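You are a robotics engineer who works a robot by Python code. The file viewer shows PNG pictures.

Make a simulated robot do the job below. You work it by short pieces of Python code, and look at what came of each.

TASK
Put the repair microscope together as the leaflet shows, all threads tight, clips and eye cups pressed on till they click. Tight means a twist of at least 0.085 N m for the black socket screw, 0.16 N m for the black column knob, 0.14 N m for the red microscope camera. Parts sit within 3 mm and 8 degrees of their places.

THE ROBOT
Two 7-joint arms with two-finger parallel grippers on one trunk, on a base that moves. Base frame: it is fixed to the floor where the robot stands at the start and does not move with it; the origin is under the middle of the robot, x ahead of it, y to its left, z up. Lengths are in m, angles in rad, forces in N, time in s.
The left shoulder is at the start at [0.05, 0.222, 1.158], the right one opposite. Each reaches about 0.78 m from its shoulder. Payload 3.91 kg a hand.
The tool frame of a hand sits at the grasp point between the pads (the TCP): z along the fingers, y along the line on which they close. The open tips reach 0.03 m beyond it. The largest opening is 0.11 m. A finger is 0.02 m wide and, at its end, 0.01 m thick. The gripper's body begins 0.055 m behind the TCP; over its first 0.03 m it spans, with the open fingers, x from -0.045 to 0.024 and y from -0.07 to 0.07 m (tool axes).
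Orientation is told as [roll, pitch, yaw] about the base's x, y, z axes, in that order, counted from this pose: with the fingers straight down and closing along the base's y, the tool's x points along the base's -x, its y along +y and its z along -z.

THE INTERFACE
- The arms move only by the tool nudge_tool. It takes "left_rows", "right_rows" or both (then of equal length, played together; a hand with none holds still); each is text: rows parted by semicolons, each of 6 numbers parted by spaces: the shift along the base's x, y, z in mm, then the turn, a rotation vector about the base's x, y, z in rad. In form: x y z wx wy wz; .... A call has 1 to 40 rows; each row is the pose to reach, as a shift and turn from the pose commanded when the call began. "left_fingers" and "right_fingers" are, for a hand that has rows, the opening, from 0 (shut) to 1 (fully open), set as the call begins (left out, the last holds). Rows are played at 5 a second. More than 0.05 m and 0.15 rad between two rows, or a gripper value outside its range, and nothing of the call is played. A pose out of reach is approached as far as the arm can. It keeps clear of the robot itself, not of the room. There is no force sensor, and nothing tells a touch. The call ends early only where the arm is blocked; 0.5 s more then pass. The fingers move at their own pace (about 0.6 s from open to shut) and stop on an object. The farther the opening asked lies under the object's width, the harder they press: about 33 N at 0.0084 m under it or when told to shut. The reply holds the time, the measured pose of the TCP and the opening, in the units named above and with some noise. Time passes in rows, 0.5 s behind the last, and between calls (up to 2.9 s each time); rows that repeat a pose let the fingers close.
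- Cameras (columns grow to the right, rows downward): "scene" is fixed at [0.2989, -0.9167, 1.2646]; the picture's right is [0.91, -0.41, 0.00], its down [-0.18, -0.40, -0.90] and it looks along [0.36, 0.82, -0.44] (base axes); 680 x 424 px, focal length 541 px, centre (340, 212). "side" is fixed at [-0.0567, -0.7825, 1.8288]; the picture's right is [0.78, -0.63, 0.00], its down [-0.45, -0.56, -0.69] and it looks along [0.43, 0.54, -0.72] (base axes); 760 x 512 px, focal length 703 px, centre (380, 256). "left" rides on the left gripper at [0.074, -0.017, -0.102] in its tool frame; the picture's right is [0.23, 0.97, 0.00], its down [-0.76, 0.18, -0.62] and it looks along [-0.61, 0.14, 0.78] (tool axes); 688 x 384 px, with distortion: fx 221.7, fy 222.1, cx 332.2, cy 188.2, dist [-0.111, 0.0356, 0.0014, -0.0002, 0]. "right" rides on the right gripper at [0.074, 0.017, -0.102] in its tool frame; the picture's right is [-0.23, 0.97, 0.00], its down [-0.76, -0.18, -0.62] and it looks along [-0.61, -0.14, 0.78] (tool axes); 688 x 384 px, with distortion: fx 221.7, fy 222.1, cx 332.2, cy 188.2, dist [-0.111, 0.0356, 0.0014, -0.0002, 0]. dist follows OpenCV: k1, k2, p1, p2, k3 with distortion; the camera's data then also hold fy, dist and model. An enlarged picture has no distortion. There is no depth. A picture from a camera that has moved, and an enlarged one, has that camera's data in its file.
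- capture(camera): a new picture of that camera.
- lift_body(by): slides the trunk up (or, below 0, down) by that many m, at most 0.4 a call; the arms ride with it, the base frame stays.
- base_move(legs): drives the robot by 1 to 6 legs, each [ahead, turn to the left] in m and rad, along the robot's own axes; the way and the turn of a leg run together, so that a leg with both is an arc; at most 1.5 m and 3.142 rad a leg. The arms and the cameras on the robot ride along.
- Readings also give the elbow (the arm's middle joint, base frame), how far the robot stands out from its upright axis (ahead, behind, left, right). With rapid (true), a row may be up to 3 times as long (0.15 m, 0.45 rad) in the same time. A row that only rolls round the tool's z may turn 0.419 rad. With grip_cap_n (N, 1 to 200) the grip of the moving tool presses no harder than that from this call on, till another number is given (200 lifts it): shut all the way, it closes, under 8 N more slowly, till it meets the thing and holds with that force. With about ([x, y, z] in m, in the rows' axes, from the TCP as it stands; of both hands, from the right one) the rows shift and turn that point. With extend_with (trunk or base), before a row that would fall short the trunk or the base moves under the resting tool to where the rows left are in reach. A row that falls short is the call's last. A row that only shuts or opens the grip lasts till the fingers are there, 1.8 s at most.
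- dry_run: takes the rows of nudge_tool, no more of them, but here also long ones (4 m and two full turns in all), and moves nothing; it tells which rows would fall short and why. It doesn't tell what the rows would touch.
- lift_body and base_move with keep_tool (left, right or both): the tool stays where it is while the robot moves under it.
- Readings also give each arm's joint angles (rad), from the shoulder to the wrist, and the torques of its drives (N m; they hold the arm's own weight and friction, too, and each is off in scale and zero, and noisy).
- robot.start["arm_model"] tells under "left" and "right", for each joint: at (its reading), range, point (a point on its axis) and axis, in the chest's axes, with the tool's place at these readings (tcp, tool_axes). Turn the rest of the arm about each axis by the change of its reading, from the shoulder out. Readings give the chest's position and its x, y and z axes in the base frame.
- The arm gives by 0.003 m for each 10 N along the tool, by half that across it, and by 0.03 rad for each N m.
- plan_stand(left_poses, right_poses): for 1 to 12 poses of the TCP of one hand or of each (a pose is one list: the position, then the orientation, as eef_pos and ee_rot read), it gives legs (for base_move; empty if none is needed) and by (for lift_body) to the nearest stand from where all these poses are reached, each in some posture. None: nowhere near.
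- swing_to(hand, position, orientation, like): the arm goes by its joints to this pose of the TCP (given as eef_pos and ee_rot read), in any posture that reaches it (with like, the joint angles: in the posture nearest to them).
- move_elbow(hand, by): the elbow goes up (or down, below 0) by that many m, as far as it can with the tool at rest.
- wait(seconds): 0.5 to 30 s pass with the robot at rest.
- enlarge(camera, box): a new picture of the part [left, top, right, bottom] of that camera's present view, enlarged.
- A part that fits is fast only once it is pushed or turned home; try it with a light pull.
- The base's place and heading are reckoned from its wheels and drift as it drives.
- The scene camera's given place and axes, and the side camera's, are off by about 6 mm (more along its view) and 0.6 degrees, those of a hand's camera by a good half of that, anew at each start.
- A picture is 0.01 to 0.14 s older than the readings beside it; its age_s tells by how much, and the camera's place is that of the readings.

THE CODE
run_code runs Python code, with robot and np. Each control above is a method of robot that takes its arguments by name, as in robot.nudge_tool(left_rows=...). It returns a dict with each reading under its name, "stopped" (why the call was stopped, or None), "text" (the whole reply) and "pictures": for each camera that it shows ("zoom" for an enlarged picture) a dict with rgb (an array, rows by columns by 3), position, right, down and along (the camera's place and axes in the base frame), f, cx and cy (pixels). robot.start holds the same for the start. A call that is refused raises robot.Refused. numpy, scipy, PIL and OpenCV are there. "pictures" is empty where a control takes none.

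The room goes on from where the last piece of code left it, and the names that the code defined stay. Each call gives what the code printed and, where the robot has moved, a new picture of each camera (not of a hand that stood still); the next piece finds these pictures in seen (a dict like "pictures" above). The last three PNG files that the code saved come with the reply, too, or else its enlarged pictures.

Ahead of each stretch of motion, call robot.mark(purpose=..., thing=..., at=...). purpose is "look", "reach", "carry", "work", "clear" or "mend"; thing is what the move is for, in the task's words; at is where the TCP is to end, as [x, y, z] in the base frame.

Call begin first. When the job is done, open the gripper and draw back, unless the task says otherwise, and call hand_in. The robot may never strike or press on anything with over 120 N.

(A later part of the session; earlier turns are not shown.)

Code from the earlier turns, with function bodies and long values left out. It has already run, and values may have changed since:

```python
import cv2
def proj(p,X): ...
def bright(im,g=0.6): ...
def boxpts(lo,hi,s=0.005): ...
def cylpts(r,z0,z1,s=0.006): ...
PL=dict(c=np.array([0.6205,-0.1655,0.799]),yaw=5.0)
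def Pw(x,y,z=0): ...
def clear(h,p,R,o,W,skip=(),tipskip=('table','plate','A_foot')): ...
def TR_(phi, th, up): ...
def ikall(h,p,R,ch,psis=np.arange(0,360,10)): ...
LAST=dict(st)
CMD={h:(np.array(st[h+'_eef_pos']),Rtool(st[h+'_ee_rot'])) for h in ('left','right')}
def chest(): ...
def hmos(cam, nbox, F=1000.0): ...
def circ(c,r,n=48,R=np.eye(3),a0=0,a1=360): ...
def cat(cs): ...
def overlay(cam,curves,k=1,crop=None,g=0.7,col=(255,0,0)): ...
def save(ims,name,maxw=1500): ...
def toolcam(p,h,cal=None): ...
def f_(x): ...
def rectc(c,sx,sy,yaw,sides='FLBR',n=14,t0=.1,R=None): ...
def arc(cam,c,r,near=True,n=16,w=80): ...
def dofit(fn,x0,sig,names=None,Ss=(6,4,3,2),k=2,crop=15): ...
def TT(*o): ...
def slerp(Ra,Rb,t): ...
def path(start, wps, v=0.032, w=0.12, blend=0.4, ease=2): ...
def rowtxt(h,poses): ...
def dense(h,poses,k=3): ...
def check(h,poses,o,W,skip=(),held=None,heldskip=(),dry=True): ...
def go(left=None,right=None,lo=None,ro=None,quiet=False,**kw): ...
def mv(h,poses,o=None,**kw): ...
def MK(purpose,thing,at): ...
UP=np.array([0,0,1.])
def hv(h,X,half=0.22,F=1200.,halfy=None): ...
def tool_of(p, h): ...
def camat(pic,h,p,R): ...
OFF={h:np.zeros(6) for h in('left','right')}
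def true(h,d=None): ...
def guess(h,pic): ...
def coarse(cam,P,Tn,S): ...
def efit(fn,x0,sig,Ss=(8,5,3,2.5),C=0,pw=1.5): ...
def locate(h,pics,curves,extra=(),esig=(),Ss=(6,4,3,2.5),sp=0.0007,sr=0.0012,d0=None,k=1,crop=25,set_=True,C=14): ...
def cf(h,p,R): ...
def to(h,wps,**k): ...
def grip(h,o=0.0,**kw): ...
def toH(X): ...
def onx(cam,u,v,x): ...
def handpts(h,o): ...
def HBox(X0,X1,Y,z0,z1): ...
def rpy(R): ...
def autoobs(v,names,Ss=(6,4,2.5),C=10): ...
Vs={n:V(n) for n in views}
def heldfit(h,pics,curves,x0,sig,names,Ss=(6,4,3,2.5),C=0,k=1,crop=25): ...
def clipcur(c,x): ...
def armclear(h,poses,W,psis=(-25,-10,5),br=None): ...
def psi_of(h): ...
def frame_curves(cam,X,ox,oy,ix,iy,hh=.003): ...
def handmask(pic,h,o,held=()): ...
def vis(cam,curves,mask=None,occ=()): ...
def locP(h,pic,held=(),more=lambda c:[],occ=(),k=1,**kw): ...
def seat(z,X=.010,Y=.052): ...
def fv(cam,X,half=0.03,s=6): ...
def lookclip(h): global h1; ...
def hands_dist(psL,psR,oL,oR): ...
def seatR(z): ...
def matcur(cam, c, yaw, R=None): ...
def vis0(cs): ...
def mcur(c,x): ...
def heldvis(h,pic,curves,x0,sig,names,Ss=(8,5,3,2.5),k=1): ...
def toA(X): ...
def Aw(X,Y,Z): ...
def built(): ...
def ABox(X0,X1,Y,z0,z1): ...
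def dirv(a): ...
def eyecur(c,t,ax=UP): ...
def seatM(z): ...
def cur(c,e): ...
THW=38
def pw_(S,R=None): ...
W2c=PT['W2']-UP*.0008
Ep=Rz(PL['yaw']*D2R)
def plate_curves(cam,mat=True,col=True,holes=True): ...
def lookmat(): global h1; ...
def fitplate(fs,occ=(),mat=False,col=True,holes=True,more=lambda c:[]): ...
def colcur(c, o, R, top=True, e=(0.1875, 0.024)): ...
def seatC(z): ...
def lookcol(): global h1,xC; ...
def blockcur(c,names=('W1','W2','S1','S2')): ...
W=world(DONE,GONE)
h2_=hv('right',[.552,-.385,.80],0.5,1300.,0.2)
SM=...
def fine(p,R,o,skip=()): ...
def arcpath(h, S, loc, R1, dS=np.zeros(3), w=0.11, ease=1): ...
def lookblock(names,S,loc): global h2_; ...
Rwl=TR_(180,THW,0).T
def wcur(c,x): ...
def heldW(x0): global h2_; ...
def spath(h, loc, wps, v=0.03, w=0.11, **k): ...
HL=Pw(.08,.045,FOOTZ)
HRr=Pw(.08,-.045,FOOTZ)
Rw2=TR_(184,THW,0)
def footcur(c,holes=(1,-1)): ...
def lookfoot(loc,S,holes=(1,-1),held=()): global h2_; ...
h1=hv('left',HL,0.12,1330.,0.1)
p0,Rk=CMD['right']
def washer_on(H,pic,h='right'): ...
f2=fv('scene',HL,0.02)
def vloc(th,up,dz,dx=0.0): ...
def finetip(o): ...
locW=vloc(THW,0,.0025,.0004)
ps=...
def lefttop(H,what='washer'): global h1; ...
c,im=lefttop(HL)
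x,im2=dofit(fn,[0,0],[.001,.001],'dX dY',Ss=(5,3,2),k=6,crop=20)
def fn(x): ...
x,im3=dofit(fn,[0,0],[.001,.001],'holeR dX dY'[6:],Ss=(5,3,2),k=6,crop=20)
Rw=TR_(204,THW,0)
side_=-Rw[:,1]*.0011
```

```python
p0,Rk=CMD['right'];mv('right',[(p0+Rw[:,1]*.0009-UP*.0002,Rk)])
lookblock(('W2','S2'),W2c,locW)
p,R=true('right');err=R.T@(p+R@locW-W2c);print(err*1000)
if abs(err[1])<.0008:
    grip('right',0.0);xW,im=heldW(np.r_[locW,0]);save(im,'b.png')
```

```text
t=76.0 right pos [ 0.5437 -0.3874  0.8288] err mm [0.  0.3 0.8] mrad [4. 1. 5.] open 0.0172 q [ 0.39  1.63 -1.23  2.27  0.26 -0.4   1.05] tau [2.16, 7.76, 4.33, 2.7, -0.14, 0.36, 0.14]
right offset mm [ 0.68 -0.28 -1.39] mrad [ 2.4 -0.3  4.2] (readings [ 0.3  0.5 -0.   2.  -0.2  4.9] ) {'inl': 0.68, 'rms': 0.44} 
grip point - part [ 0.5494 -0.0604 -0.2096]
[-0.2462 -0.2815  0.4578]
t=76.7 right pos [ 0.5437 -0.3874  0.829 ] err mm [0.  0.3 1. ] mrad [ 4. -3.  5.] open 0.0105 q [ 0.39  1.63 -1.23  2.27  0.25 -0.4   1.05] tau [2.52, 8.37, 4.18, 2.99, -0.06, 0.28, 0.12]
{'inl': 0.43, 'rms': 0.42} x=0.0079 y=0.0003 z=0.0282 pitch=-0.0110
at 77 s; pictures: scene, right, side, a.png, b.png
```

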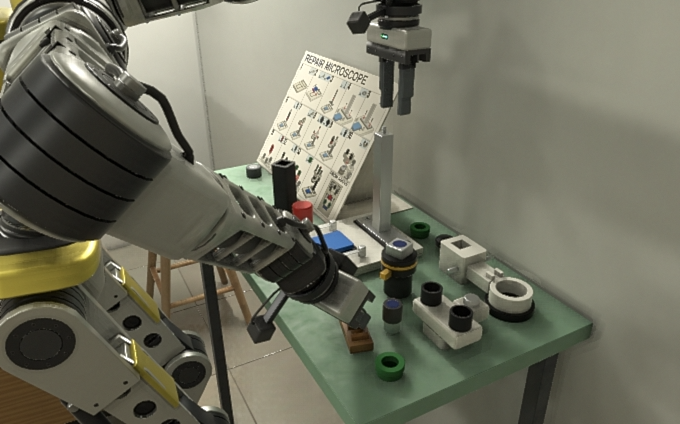

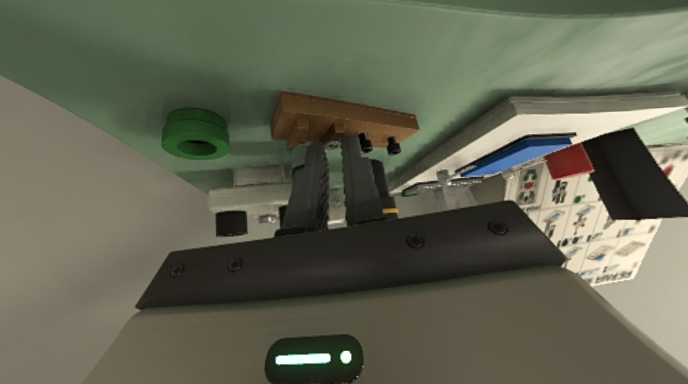

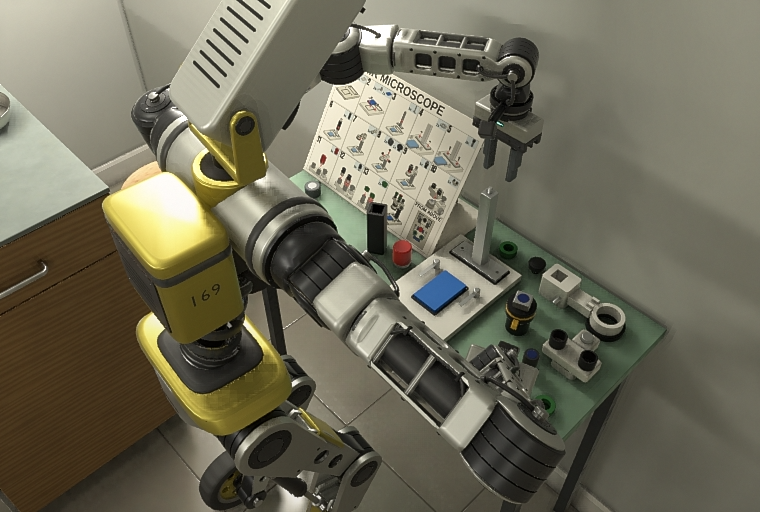

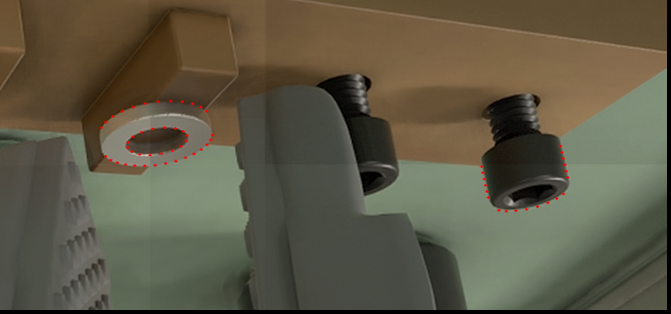

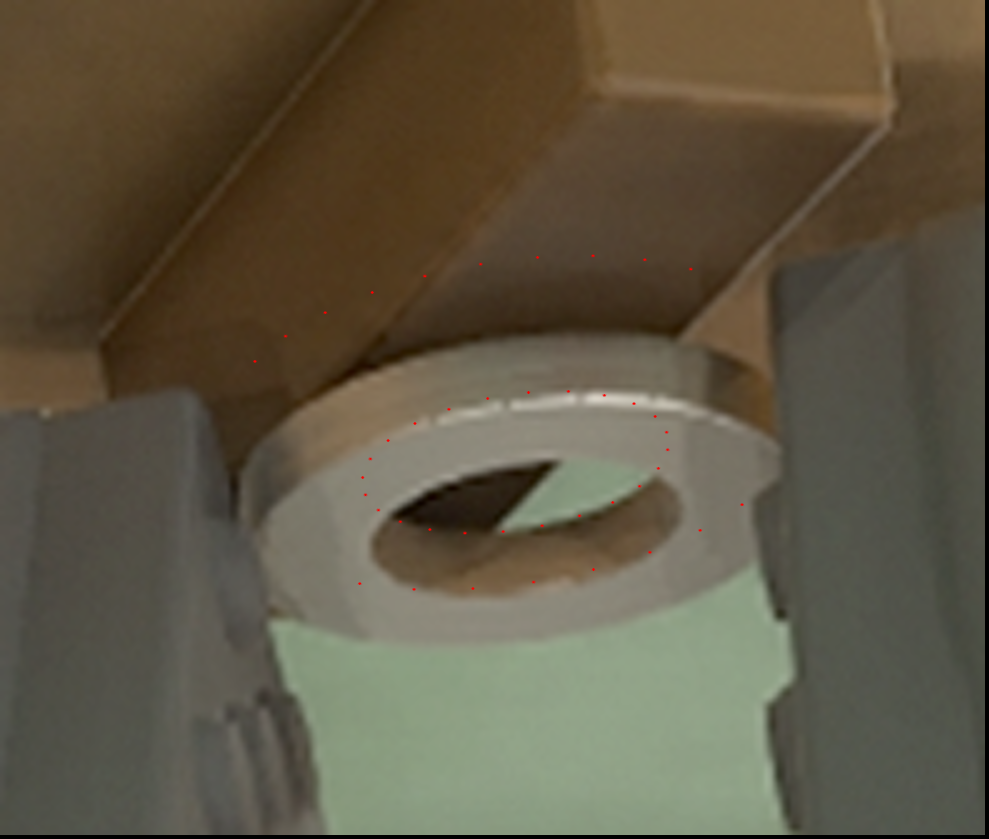

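```python
c=toolcam(h2_,'right')
for d_ in ([.004,0,0],[.002,0,.0008],[0,0,.0016]):
    x0=np.r_[locW+Rwl@d_,0]
    x,im=dofit(lambda x:[(c,cat(wcur(c,x)))],x0,[.003,.0005,.003,.05],'x y z pitch',Ss=(5,3,2),k=5,crop=50);print(Rwl.T@(x[:3]-locW)*1000)
save(im,'a.png');xW=x
f2=fv('scene',W2c,0.02);f1=fv('side',W2c,.025);p,R=true('right');wc=p+R@x[:3]
save([overlay(f2,[circ(wc+UP*.0008,.006,24)],5),overlay(f1,[circ(wc+UP*.0008,.006,24)],5)],'b.png',1700)
```

```text
{'inl': 0.93, 'rms': 0.45} x=0.0055 y=-0.0000 z=0.0296 pitch=0.0034
[ 2.9104 -0.0441  0.5423]
{'inl': 0.95, 'rms': 0.43} x=0.0060 y=0.0001 z=0.0286 pitch=0.0091
[1.8799 0.0855 1.0151]
{'inl': 0.95, 'rms': 0.41} x=0.0065 y=0.0002 z=0.0277 pitch=0.0146
[0.9385 0.1953 1.4456]
at 77 s; pictures: a.png, b.png
```

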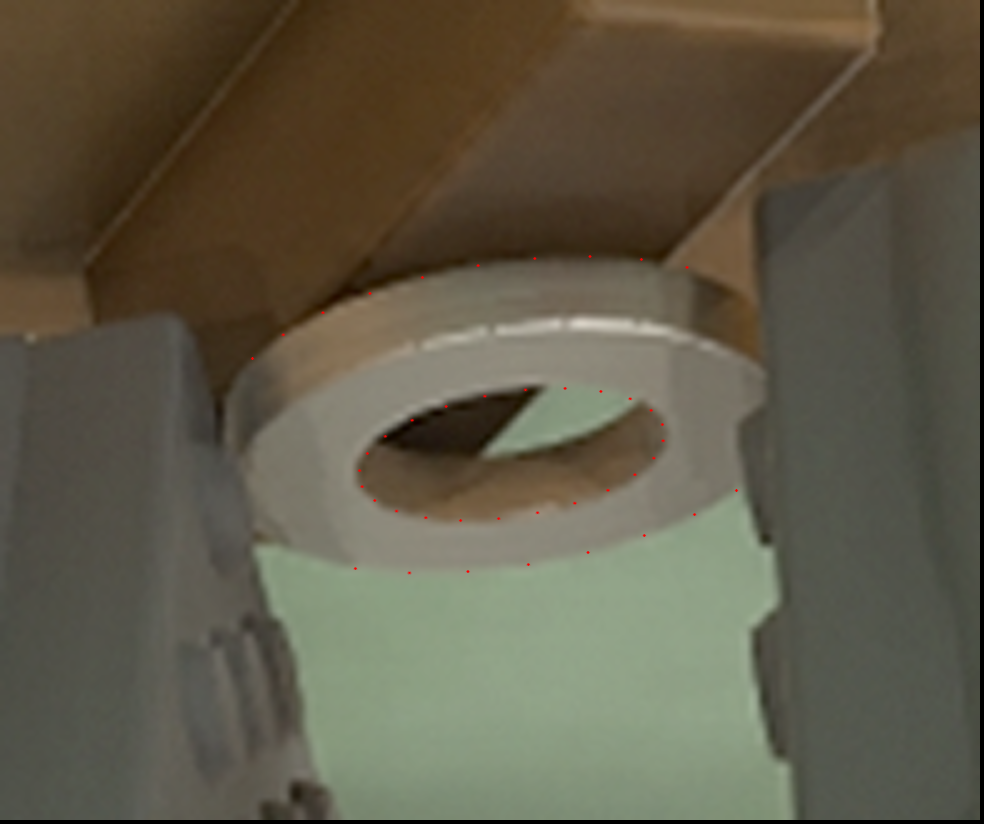

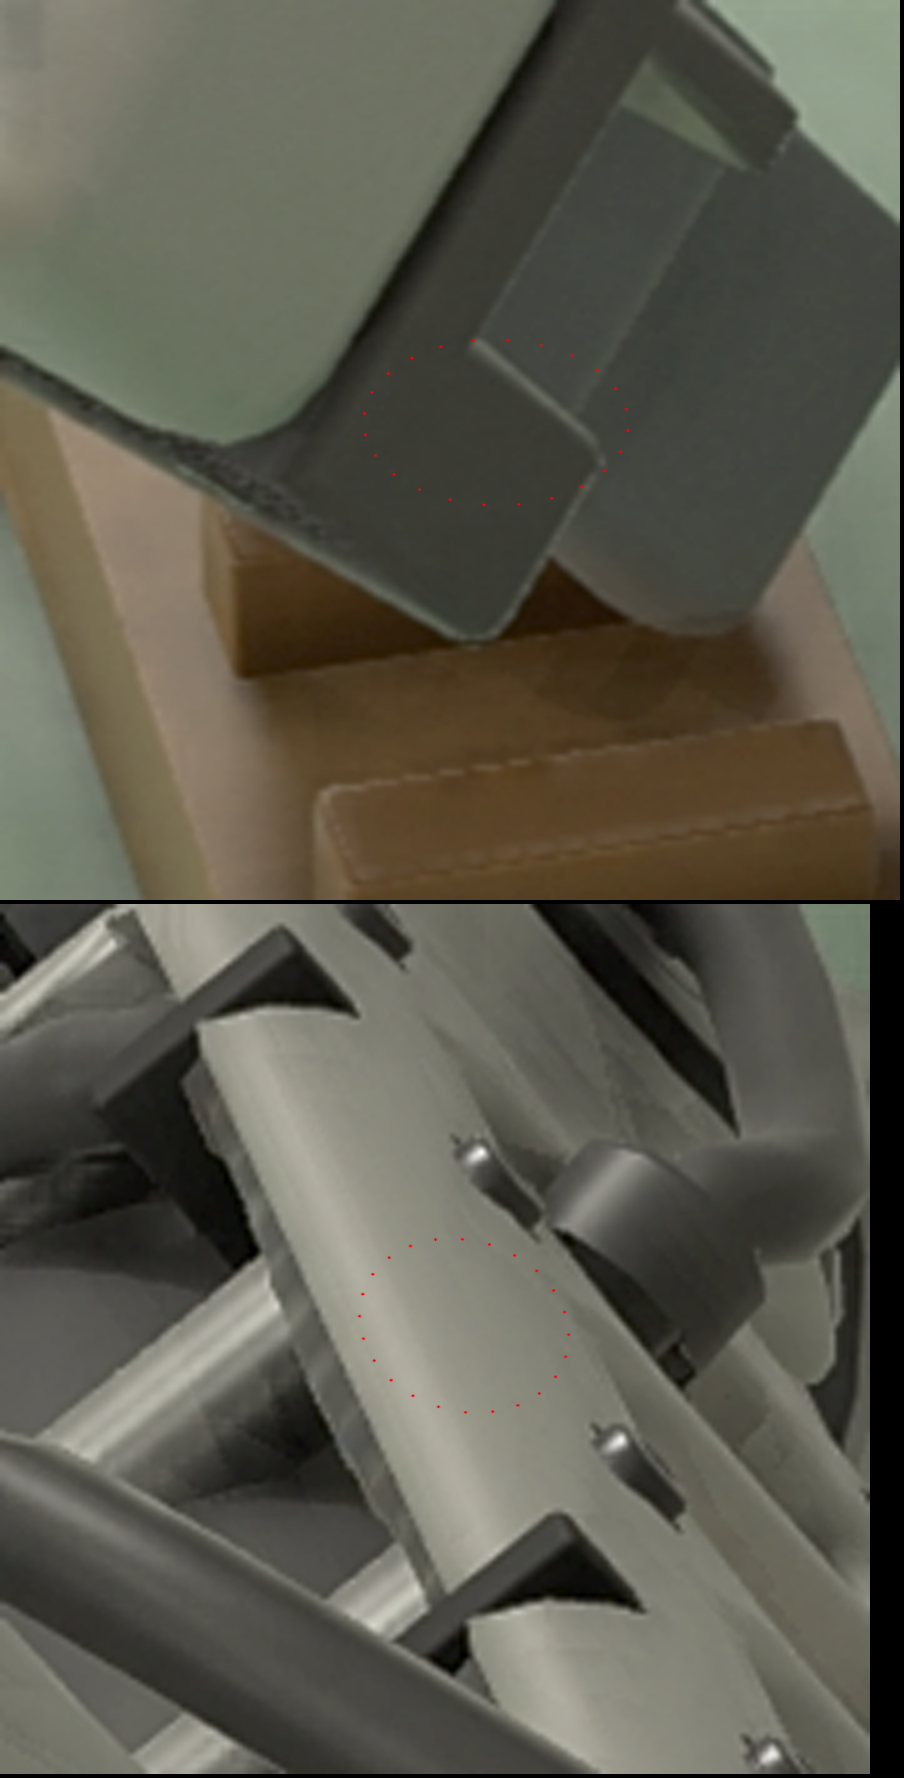

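```python
def wfit(x0,sx=.0001):
    global h2_
    p,R=true('right');h2_=hv('right',p+R@locW,0.12,1330.,0.1);c=toolcam(h2_,'right')
    x,im=dofit(lambda x:[(c,cat(wcur(c,x)))],x0,[.001,.0005,.001,.05],'x y z pitch',Ss=(6,3,2),k=4,crop=50);print('pixel',proj(c,x[:3])-proj(c,locW));return x,im
xa,im0=wfit(np.r_[locW+Rwl@[.003,0,.0005],0])
MK('carry','second washer',HRr-Rw@locW)
p0,Rk=CMD['right'];mv('right',[(p0+UP*.0015,Rk),(p0+UP*.003,Rk)])
xb,im=wfit(xa);save(im0+im,'a.png',1700)
```

```text
{'inl': 0.95, 'rms': 0.47} x=0.0055 y=-0.0000 z=0.0296 pitch=0.0038
pixel [ 5.1416 15.7682]
t=77.3 right pos [ 0.5437 -0.3864  0.8314] err mm [0.  1.3 0.4] mrad [4. 1. 5.] open 0.0104 q [ 0.39  1.64 -1.23  2.28  0.26 -0.4   1.04] tau [2.83, 8.38, 4.66, 3.1, 0.02, 0.27, 0.03]
{'inl': 0.88, 'rms': 0.45} x=0.0056 y=-0.0000 z=0.0295 pitch=0.0043
pixel [ 5.0966 15.8199]
at 77 s; pictures: scene, side, a.png
```

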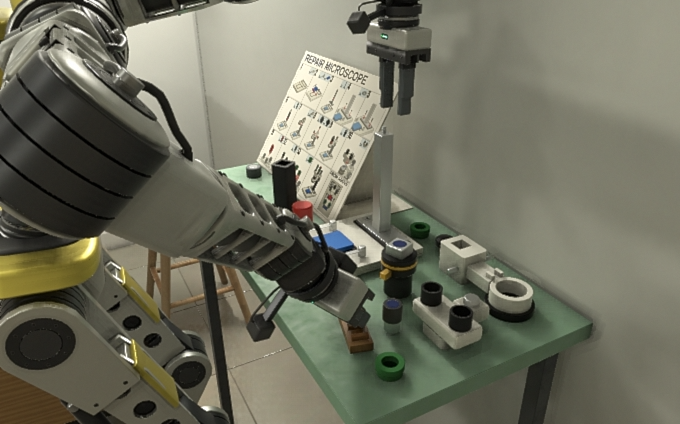

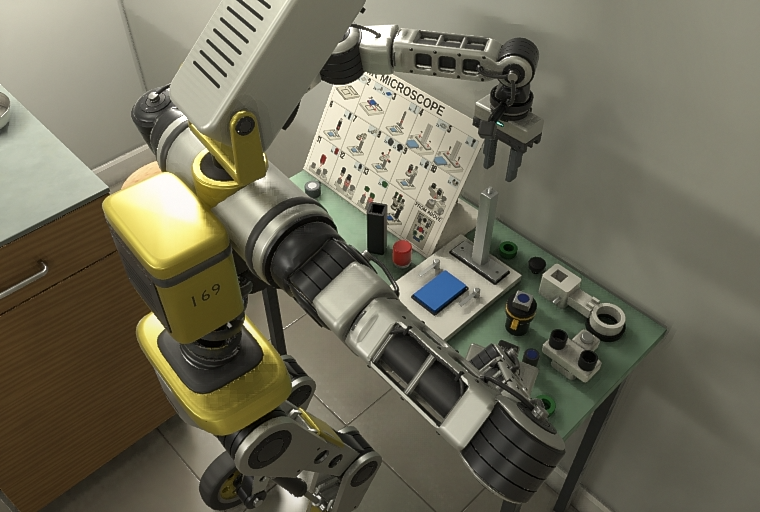

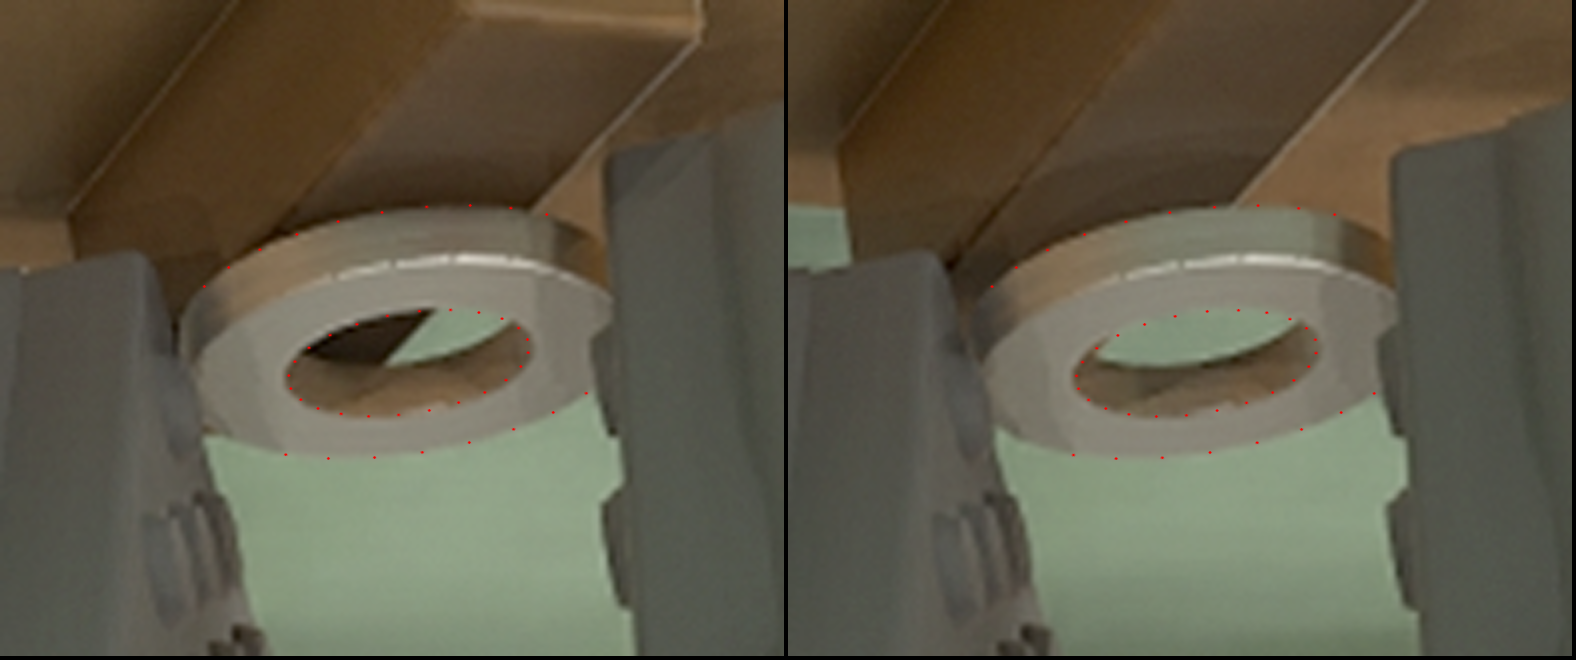

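```python
import time
names=['HR','TR_','dirv','vloc','pw_','cf','to','path','spath','arcpath','go','mv','grip','MK','rpy','true','chest','clear','check','armclear','hands_dist','scan','ikall','show','fk','psi_of','fine','Box','Cyl','PBox','PCyl','boxpts','cylpts','sdf','hv','fv','proj','onz','tri','TT','camat','toolcam','guess','locate','locP','vis','handmask','plate_curves','frame_curves','footcur','lookfoot','lookblock','blockcur','heldW','wfit','wcur','washer_on','lefttop','heldfit','heldvis','colcur','eyecur','fitplate','dofit','efit','circ','arc','sil','seg','rectc','cat','overlay','bright','save','built','world','Pw','toP','Aw','toA','toH']
a=robot.capture(camera='scene')['pictures']['scene'];b=robot.capture(camera='side')['pictures']['side']
from PIL import Image
l=robot.capture(camera='left')['pictures']['left'];r_=robot.capture(camera='right')['pictures']['right']
save([a['rgb'],b['rgb']],'a.png');save([l['rgb'],r_['rgb']],'b.png')
```

```text
at 77 s; pictures: a.png, b.png
```

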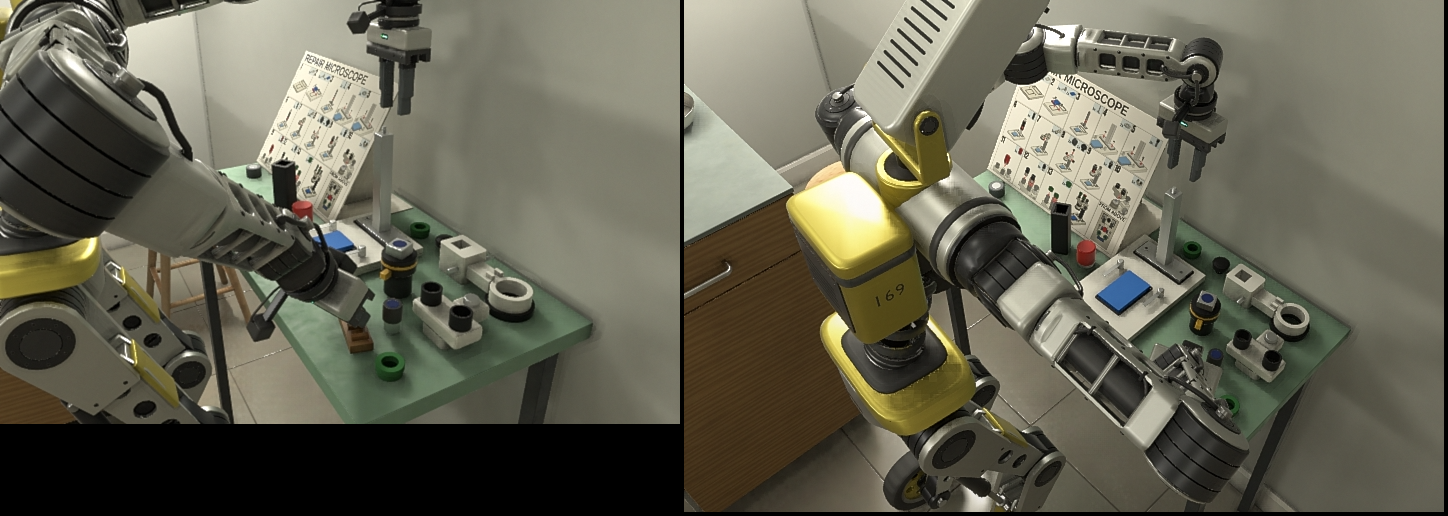

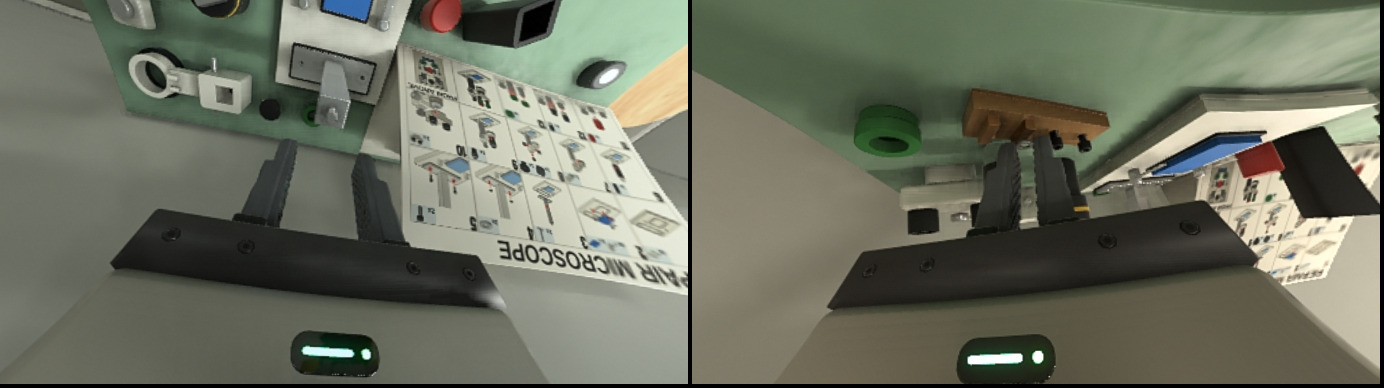

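```python
m=hmos('left',(0.25,-0.65,1.55,0.55),800.)
im=bright(m['rgb'],0.8)[::-1,::-1]
save([im],'a.png')
print(Vs.keys())
m2=fv('side',[0.70,0.10,0.92],0.22,5)
save([m2['rgb']],'b.png')
x,im=wfit(xb);save(im,'c.png')
```

```text
dict_keys(['mS1', 'mS2', 'mS3', 'mD1', 'mD2', 'zl1', 'zl2', 'zr1', 'zr2', 'z1', 'z2', 'mS4', 'mD3', 'za', 'zb', 'mD4', 'hl1', 'hr1', 'h1', 'hr2'])
{'inl': 0.93, 'rms': 0.48} x=0.0056 y=-0.0000 z=0.0294 pitch=0.0049
pixel [ 5.1278 15.8191]
at 77 s; pictures: a.png, b.png, c.png
```

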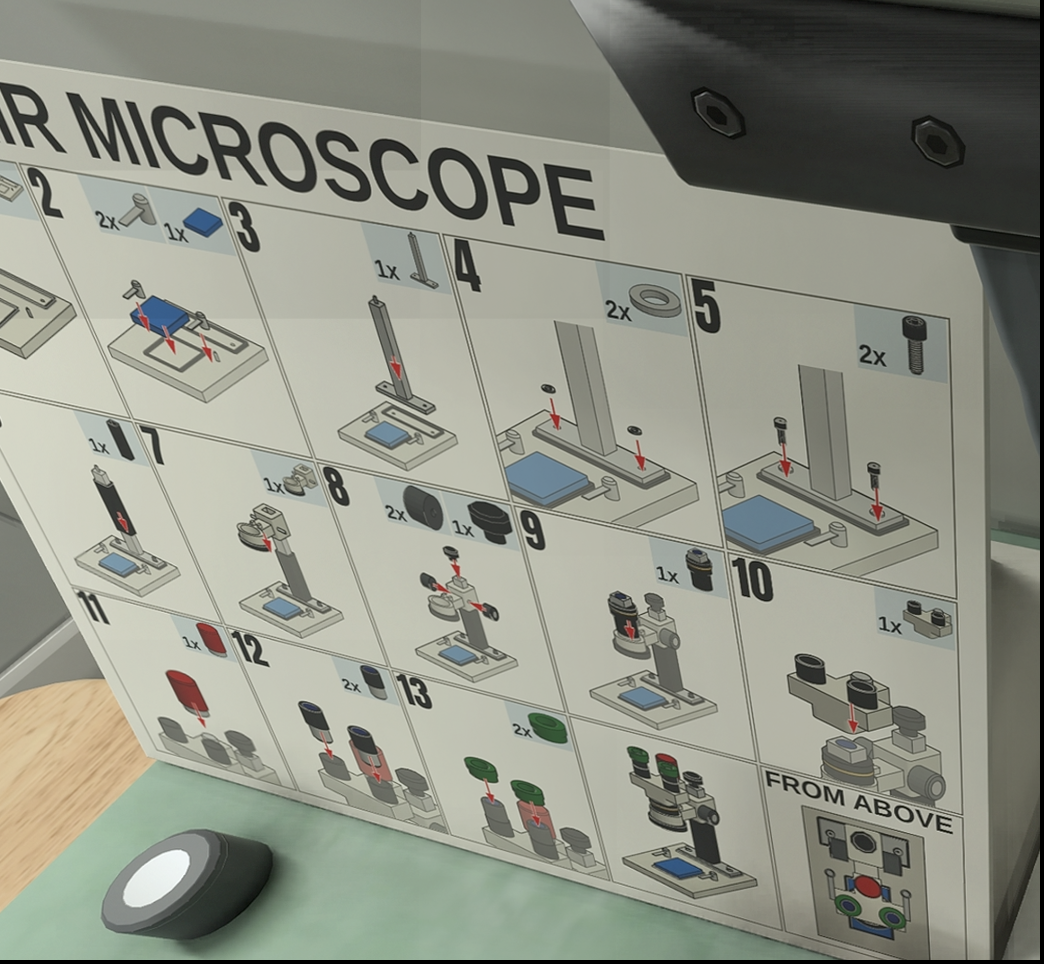

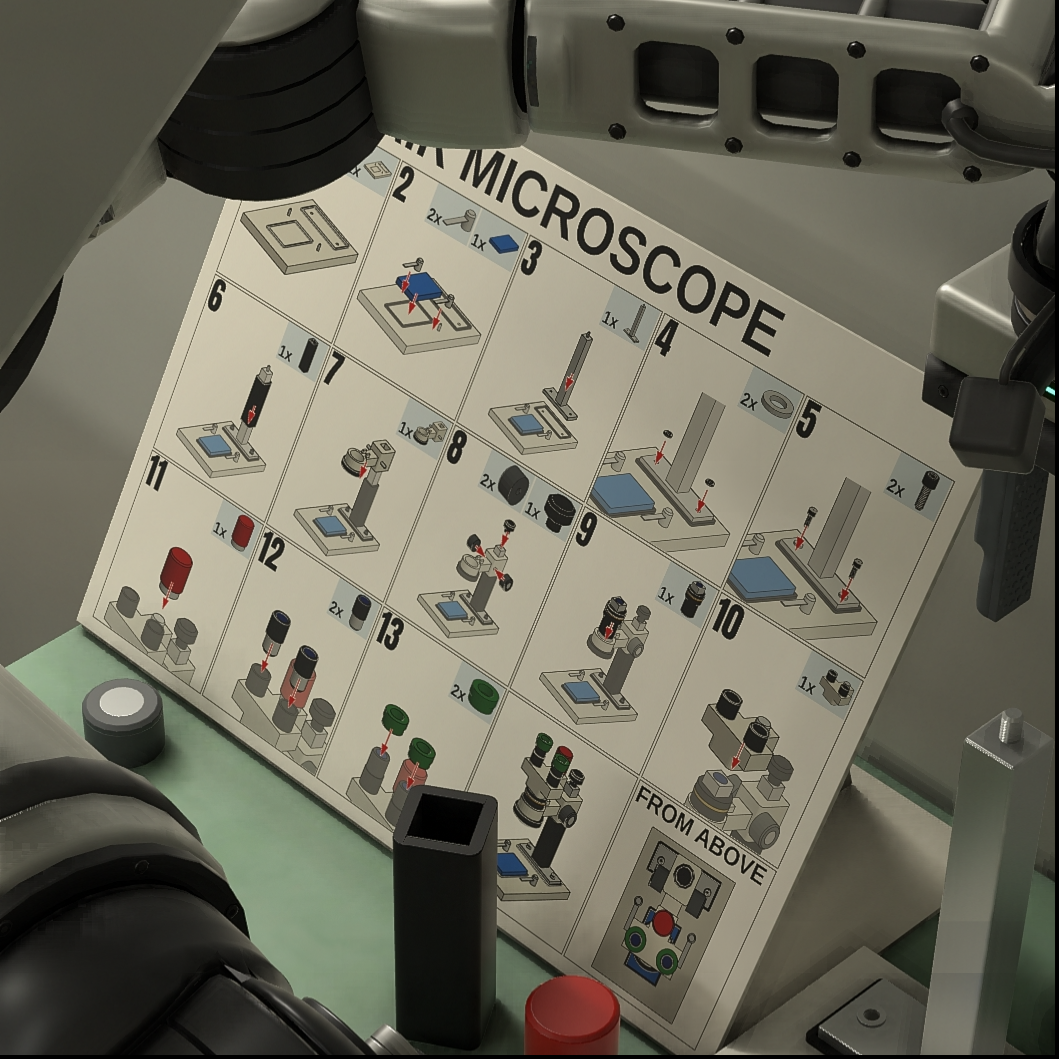

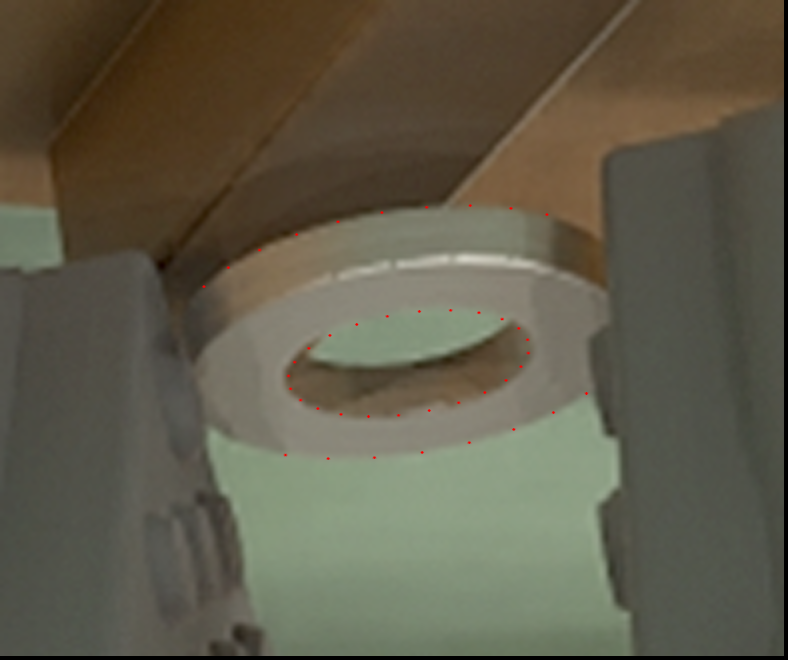

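```python
lw=xb[:3].copy()
print([k for k in W])
for phi in (175,185,195,205,215,225,240,255,270):
    R=TR_(phi,38,0);p=HRr+UP*.0025-R@lw
    print(phi,clear('right',p,R,.0165,W),[ (round(a[0],2),a[1],a[2]) for a in ikall('right',p,R,chest(),[-25,-10,5,20]) if a[3][5]<0])
print(psi_of('right'))
print(fine.__doc__, SM.keys())
```

```text
['table', 'wall', 'leaf', 'plate', 'A_mat', 'A_clipL', 'A_clipR', 'A_bladeL', 'A_bladeR', 'A_foot', 'A_column', 'A_stud', 'sleeve', 'kA', 'kB', 'eye1', 'red', 'cup1', 'cup2', 'cknob', 'zoom', 'head', 'head2', 'armblk', 'armring', 'armbar', 'block', 'scr1', 'scr2', 'tube1', 'tube2', 'armpins', 'eye2p']
175 (np.float64(7.3), 'body', 'A_column') [(np.float64(0.56), 6, -24), (np.float64(0.59), 4, -9), (np.float64(0.59), 4, 4), (np.float64(0.58), 3, 20)]
185 (np.float64(10.5), 'finger', 'A_column') [(np.float64(0.56), 4, -24), (np.float64(0.56), 4, -9), (np.float64(0.56), 4, 4), (np.float64(0.55), 3, 20)]
195 (np.float64(8.4), 'body', 'zoom') [(np.float64(0.56), 4, -24), (np.float64(0.56), 4, -9), (np.float64(0.56), 4, 4), (np.float64(0.52), 3, 20)]
205 (np.float64(4.1), 'body', 'zoom') [(np.float64(0.58), 4, -24), (np.float64(0.58), 4, -9), (np.float64(0.58), 4, 4), (np.float64(0.49), 3, 20)]
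215 (np.float64(7.2), 'body', 'zoom') [(np.float64(0.62), 4, -24), (np.float64(0.62), 4, -9), (np.float64(0.62), 4, 4), (np.float64(0.47), 3, 20)]
225 (np.float64(11.3), 'tip', 'A_column') [(np.float64(0.67), 4, -24), (np.float64(0.67), 4, -9), (np.float64(0.67), 4, 4), (np.float64(0.45), 3, 20)]
240 (np.float64(-6.1), 'cam', 'zoom') [(np.float64(0.79), 4, -24), (np.float64(0.79), 4, -9), (np.float64(0.79), 4, 4), (np.float64(0.46), 3, 20)]
255 (np.float64(-9.6), 'cam', 'zoom') [(np.float64(0.94), 4, -24), (np.float64(0.94), 4, -9), (np.float64(0.86), 3, 4), (np.float64(0.48), 3, 20)]
270 (np.float64(4.1), 'cam', 'zoom') [(np.float64(0.8), 6, -24), (np.float64(0.97), 6, -9), (np.float64(0.78), 5, 4), (np.float64(0.48), 5, 20)]
2
None dict_keys(['W1', 'W2', 'r1', 'r2', 'S1', 'S2'])
at 77 s; pictures: none, as the robot has not moved
```

```python
p,R=true('right');S_=p+R@lw;print(S_)
R2=TR_(185,38,0)
wps=[(S_+[-.005,0.0,.05],R),([0.59,-0.25,0.868],R2),(HRr+Ep@[-.04,0,.04],R2),(HRr+UP*.008,R2)]
ps=spath('right',lw,wps)
check('right',ps,.011,W,skip=('block',))
armclear('right',ps,W)
hands_dist([CMD['left']],ps,.04,.011)
```

```text
[ 0.5569 -0.3823  0.803 ]
right 14 rows; hand clearance (np.float64(6.9), 'tip', 'scr1') at row 0.3; right hand would fall short: row 6, 7 (row 6: joint 4 at its end (1 is at the shoulder); short by 0.029 m and 0.07 rad; another posture of the arm reaches the last pose; with extend_with the robot looks for a place from which the rows are in reach)
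arm {-25: ((74, 'A_column', 13), (-1, 0, 5)), -10: ((74, 'A_column', 13), (-1, 0, 0)), 5: ((74, 'A_column', 13), (-1, 0, 4))}
hand to hand mm 89 row 13
at 77 s; pictures: scene, side
```

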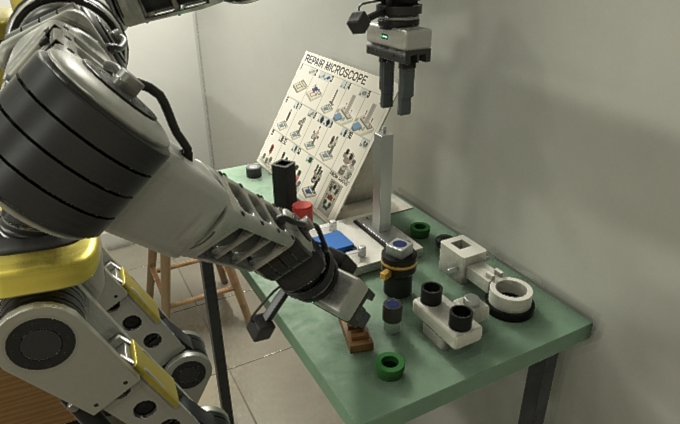

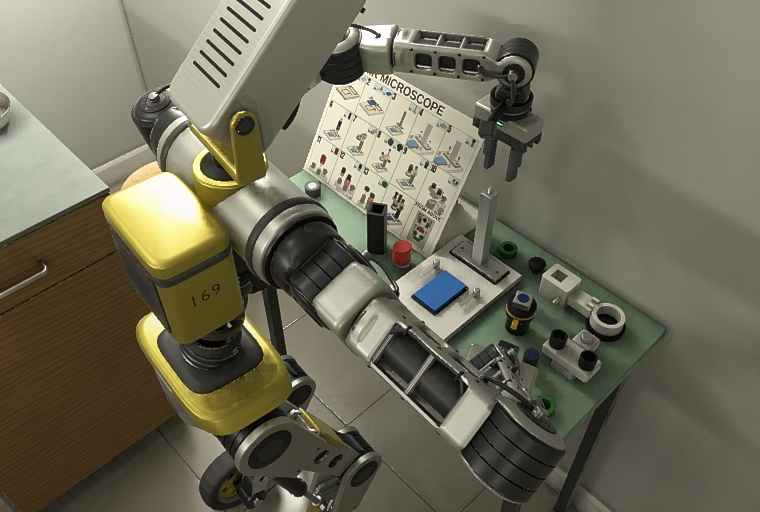

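```python
R15=TR_(198,38,0)
wps=[(S_+[.002,0.002,.028],R),([0.600,-0.30,0.835],R15),([0.635,-0.225,0.842],TR_(188,38,0)),(HRr+Ep@[-.02,0,.025],R2),(HRr+UP*.008,R2)]
ps=spath('right',lw,wps)
check('right',ps,.011,W,skip=('block',))
armclear('right',ps,W)
print([clear('right',p,R_,.011,W) for p,R_ in ps])
```

```text
right 12 rows; hand clearance (np.float64(6.7), 'tip', 'scr1') at row 0.3; every row is in reach
arm {-25: ((74, 'A_column', 11), (0.13, 4, 3)), -10: ((74, 'A_column', 11), (-1, 0, 0)), 5: ((74, 'A_column', 11), (0.13, 4, 3))}
[(np.float64(10.0), 'tip', 'scr1'), (np.float64(22.5), 'tip', 'eye2p'), (np.float64(25.0), 'tip', 'eye2p'), (np.float64(30.8), 'tip', 'scr2'), (np.float64(14.8), 'tip', 'zoom'), (np.float64(12.0), 'tip', 'zoom'), (np.float64(25.8), 'tip', 'zoom'), (np.float64(24.3), 'tip', 'A_clipR'), (np.float64(22.8), 'tip', 'A_clipR'), (np.float64(18.0), 'tip', 'A_column'), (np.float64(13.0), 'finger', 'A_column'), (np.float64(12.9), 'finger', 'A_column')]
at 77 s; pictures: scene, side
```

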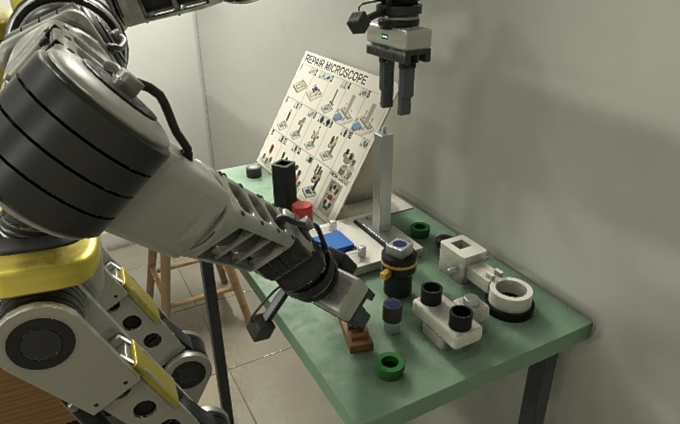

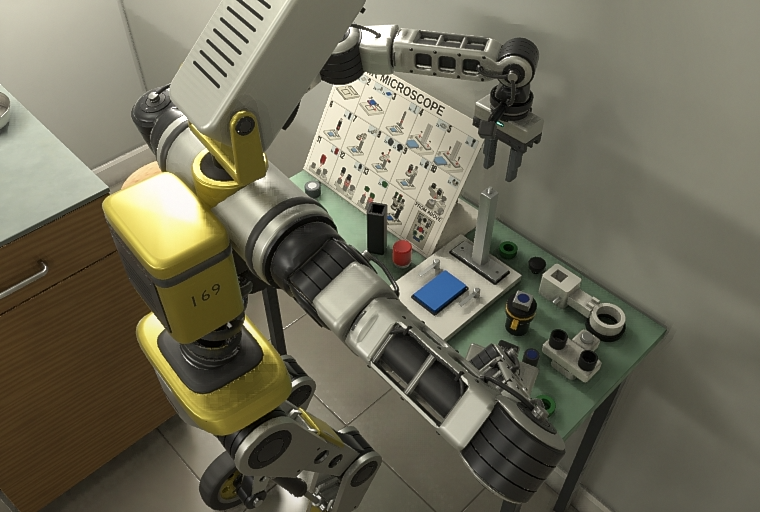

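```python
wps=[(S_+[.002,0.002,.028],R),([0.593,-0.295,0.833],TR_(200,38,0)),([0.628,-0.222,0.840],TR_(190,38,0)),(HRr+Ep@[-.02,0,.025],R2),(HRr+UP*.008,R2)]
ps=spath('right',lw,wps)
d=robot.dry_run(right_rows=rowtxt('right',ps))['text'];print(d)
print([float(clear('right',p,R_,.011,W)[0]) for p,R_ in ps])
if 'every row' in d:
    MK('carry','washer',ps[-1][0]);mv('right',ps)
    im=lookfoot(lw,HRr,holes=(-1,),held=[cylpts(.007,-.001,.001)@Rwl.T+lw]);x,im2=wfit(xb);save(im+im2,'a.png')
    c1,im=lefttop(HRr);save(im,'b.png')
```

```text
every row is in reach
[10.1, 22.7, 26.1, 28.7, 20.7, 20.6, 26.8, 22.8, 20.7, 17.7, 13.0, 12.9]
t=80.4 right pos [ 0.6947 -0.2071  0.84  ] err mm [-0.1  1.2 -1.3] mrad [-0.  3.  0.] open 0.0104 q [ 0.7   0.68 -1.12  1.96  0.34 -1.32  1.08] tau [8.09, 1.98, 5.85, 4.16, -0.44, 0.2, 0.12]
right offset mm [-0.39  1.19 -0.94] mrad [-2.2  3.3 -0.9] (readings [-0.4  0.9 -1.  -2.   3.2 -0.9] ) {'inl': 0.71, 'rms': 0.35} 
part - seat, plate axes [-1.0434  1.3738  8.393 ]
{'inl': 0.81, 'rms': 0.52} x=0.0054 y=-0.0000 z=0.0293 pitch=0.0176
pixel [ 5.5173 17.813 ]
left offset mm [ 1.08 -1.12  1.2 ] mrad [1.1 5.1 4.7] (readings [ 1.4 -1.3  1.9  0.9  4.7  5.2] ) {'inl': 0.55, 'rms': 0.32}
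at 80 s; pictures: scene, right, side, a.png, b.png
```

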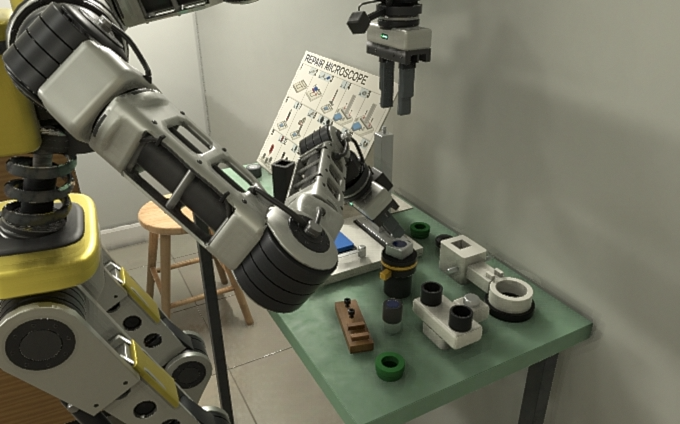

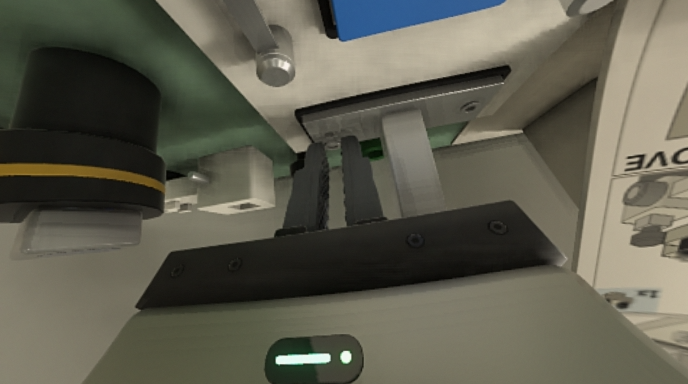

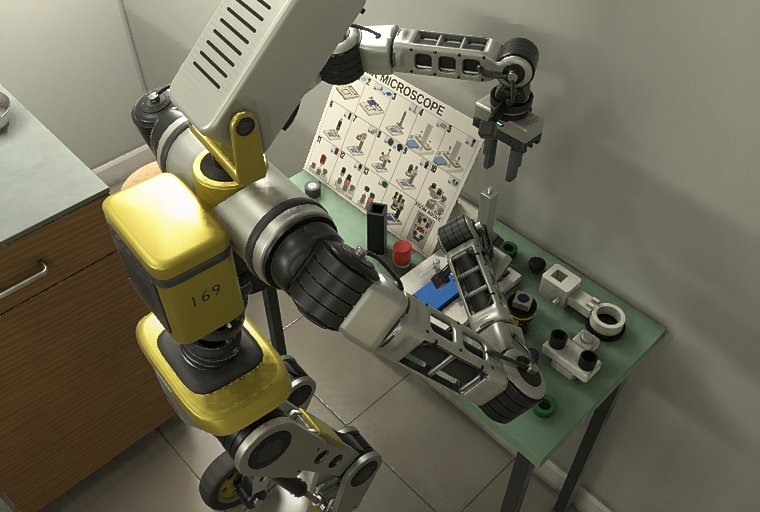

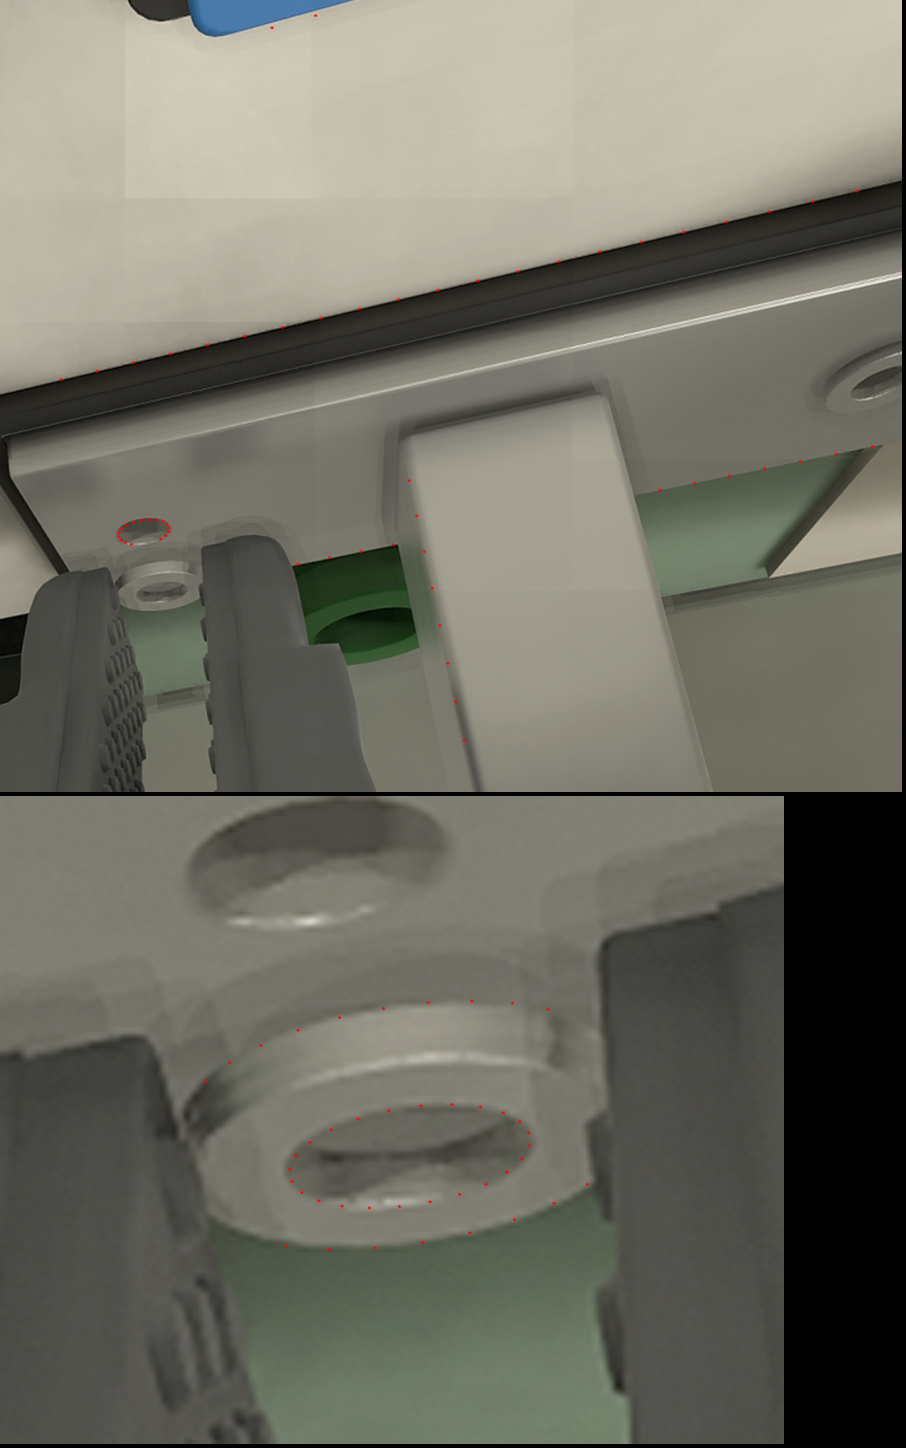

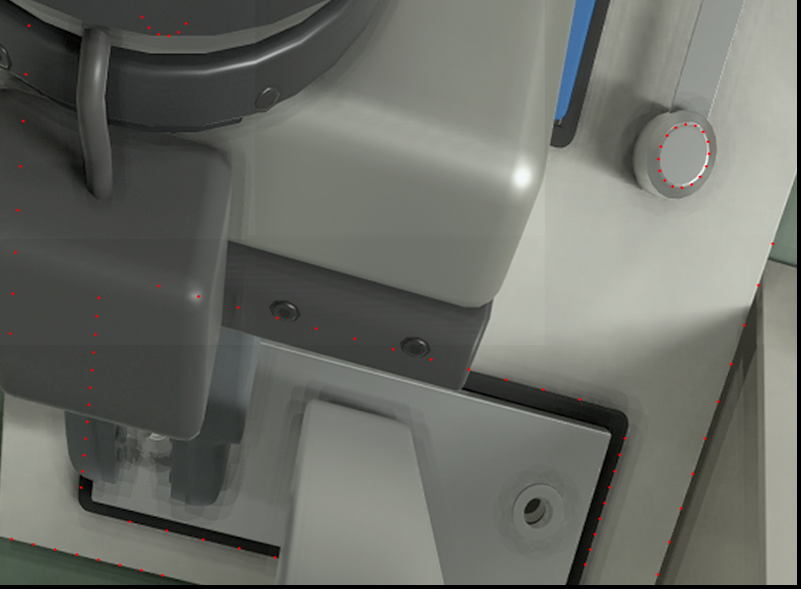

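```python
p,R=true('right');Sx=p+R@lw
hl=hv('left',Sx,0.06,1330.,0.05);pl,Rl=true('left');cl=camat(hl,'left',pl,Rl)
cur=lambda c:[circ(Sx+UP*.0008,.006,24),circ(Sx+UP*.0008,.00325,16),circ(HRr,.0037,12)]
f1=fv('scene',Sx,.02);f2=fv('side',Sx,.02)
save([overlay(cl,cur(cl),5),cv2.resize(bright(cl['rgb'],.7),None,fx=5,fy=5,interpolation=cv2.INTER_CUBIC),overlay(f1,cur(f1),3),overlay(f2,cur(f2),3)],'a.png',1700)
print(LAST['right_elbow'],psi_of('right'))
```

```text
[0.4346, -0.4665, 0.9801] -20
at 80 s; pictures: a.png
```

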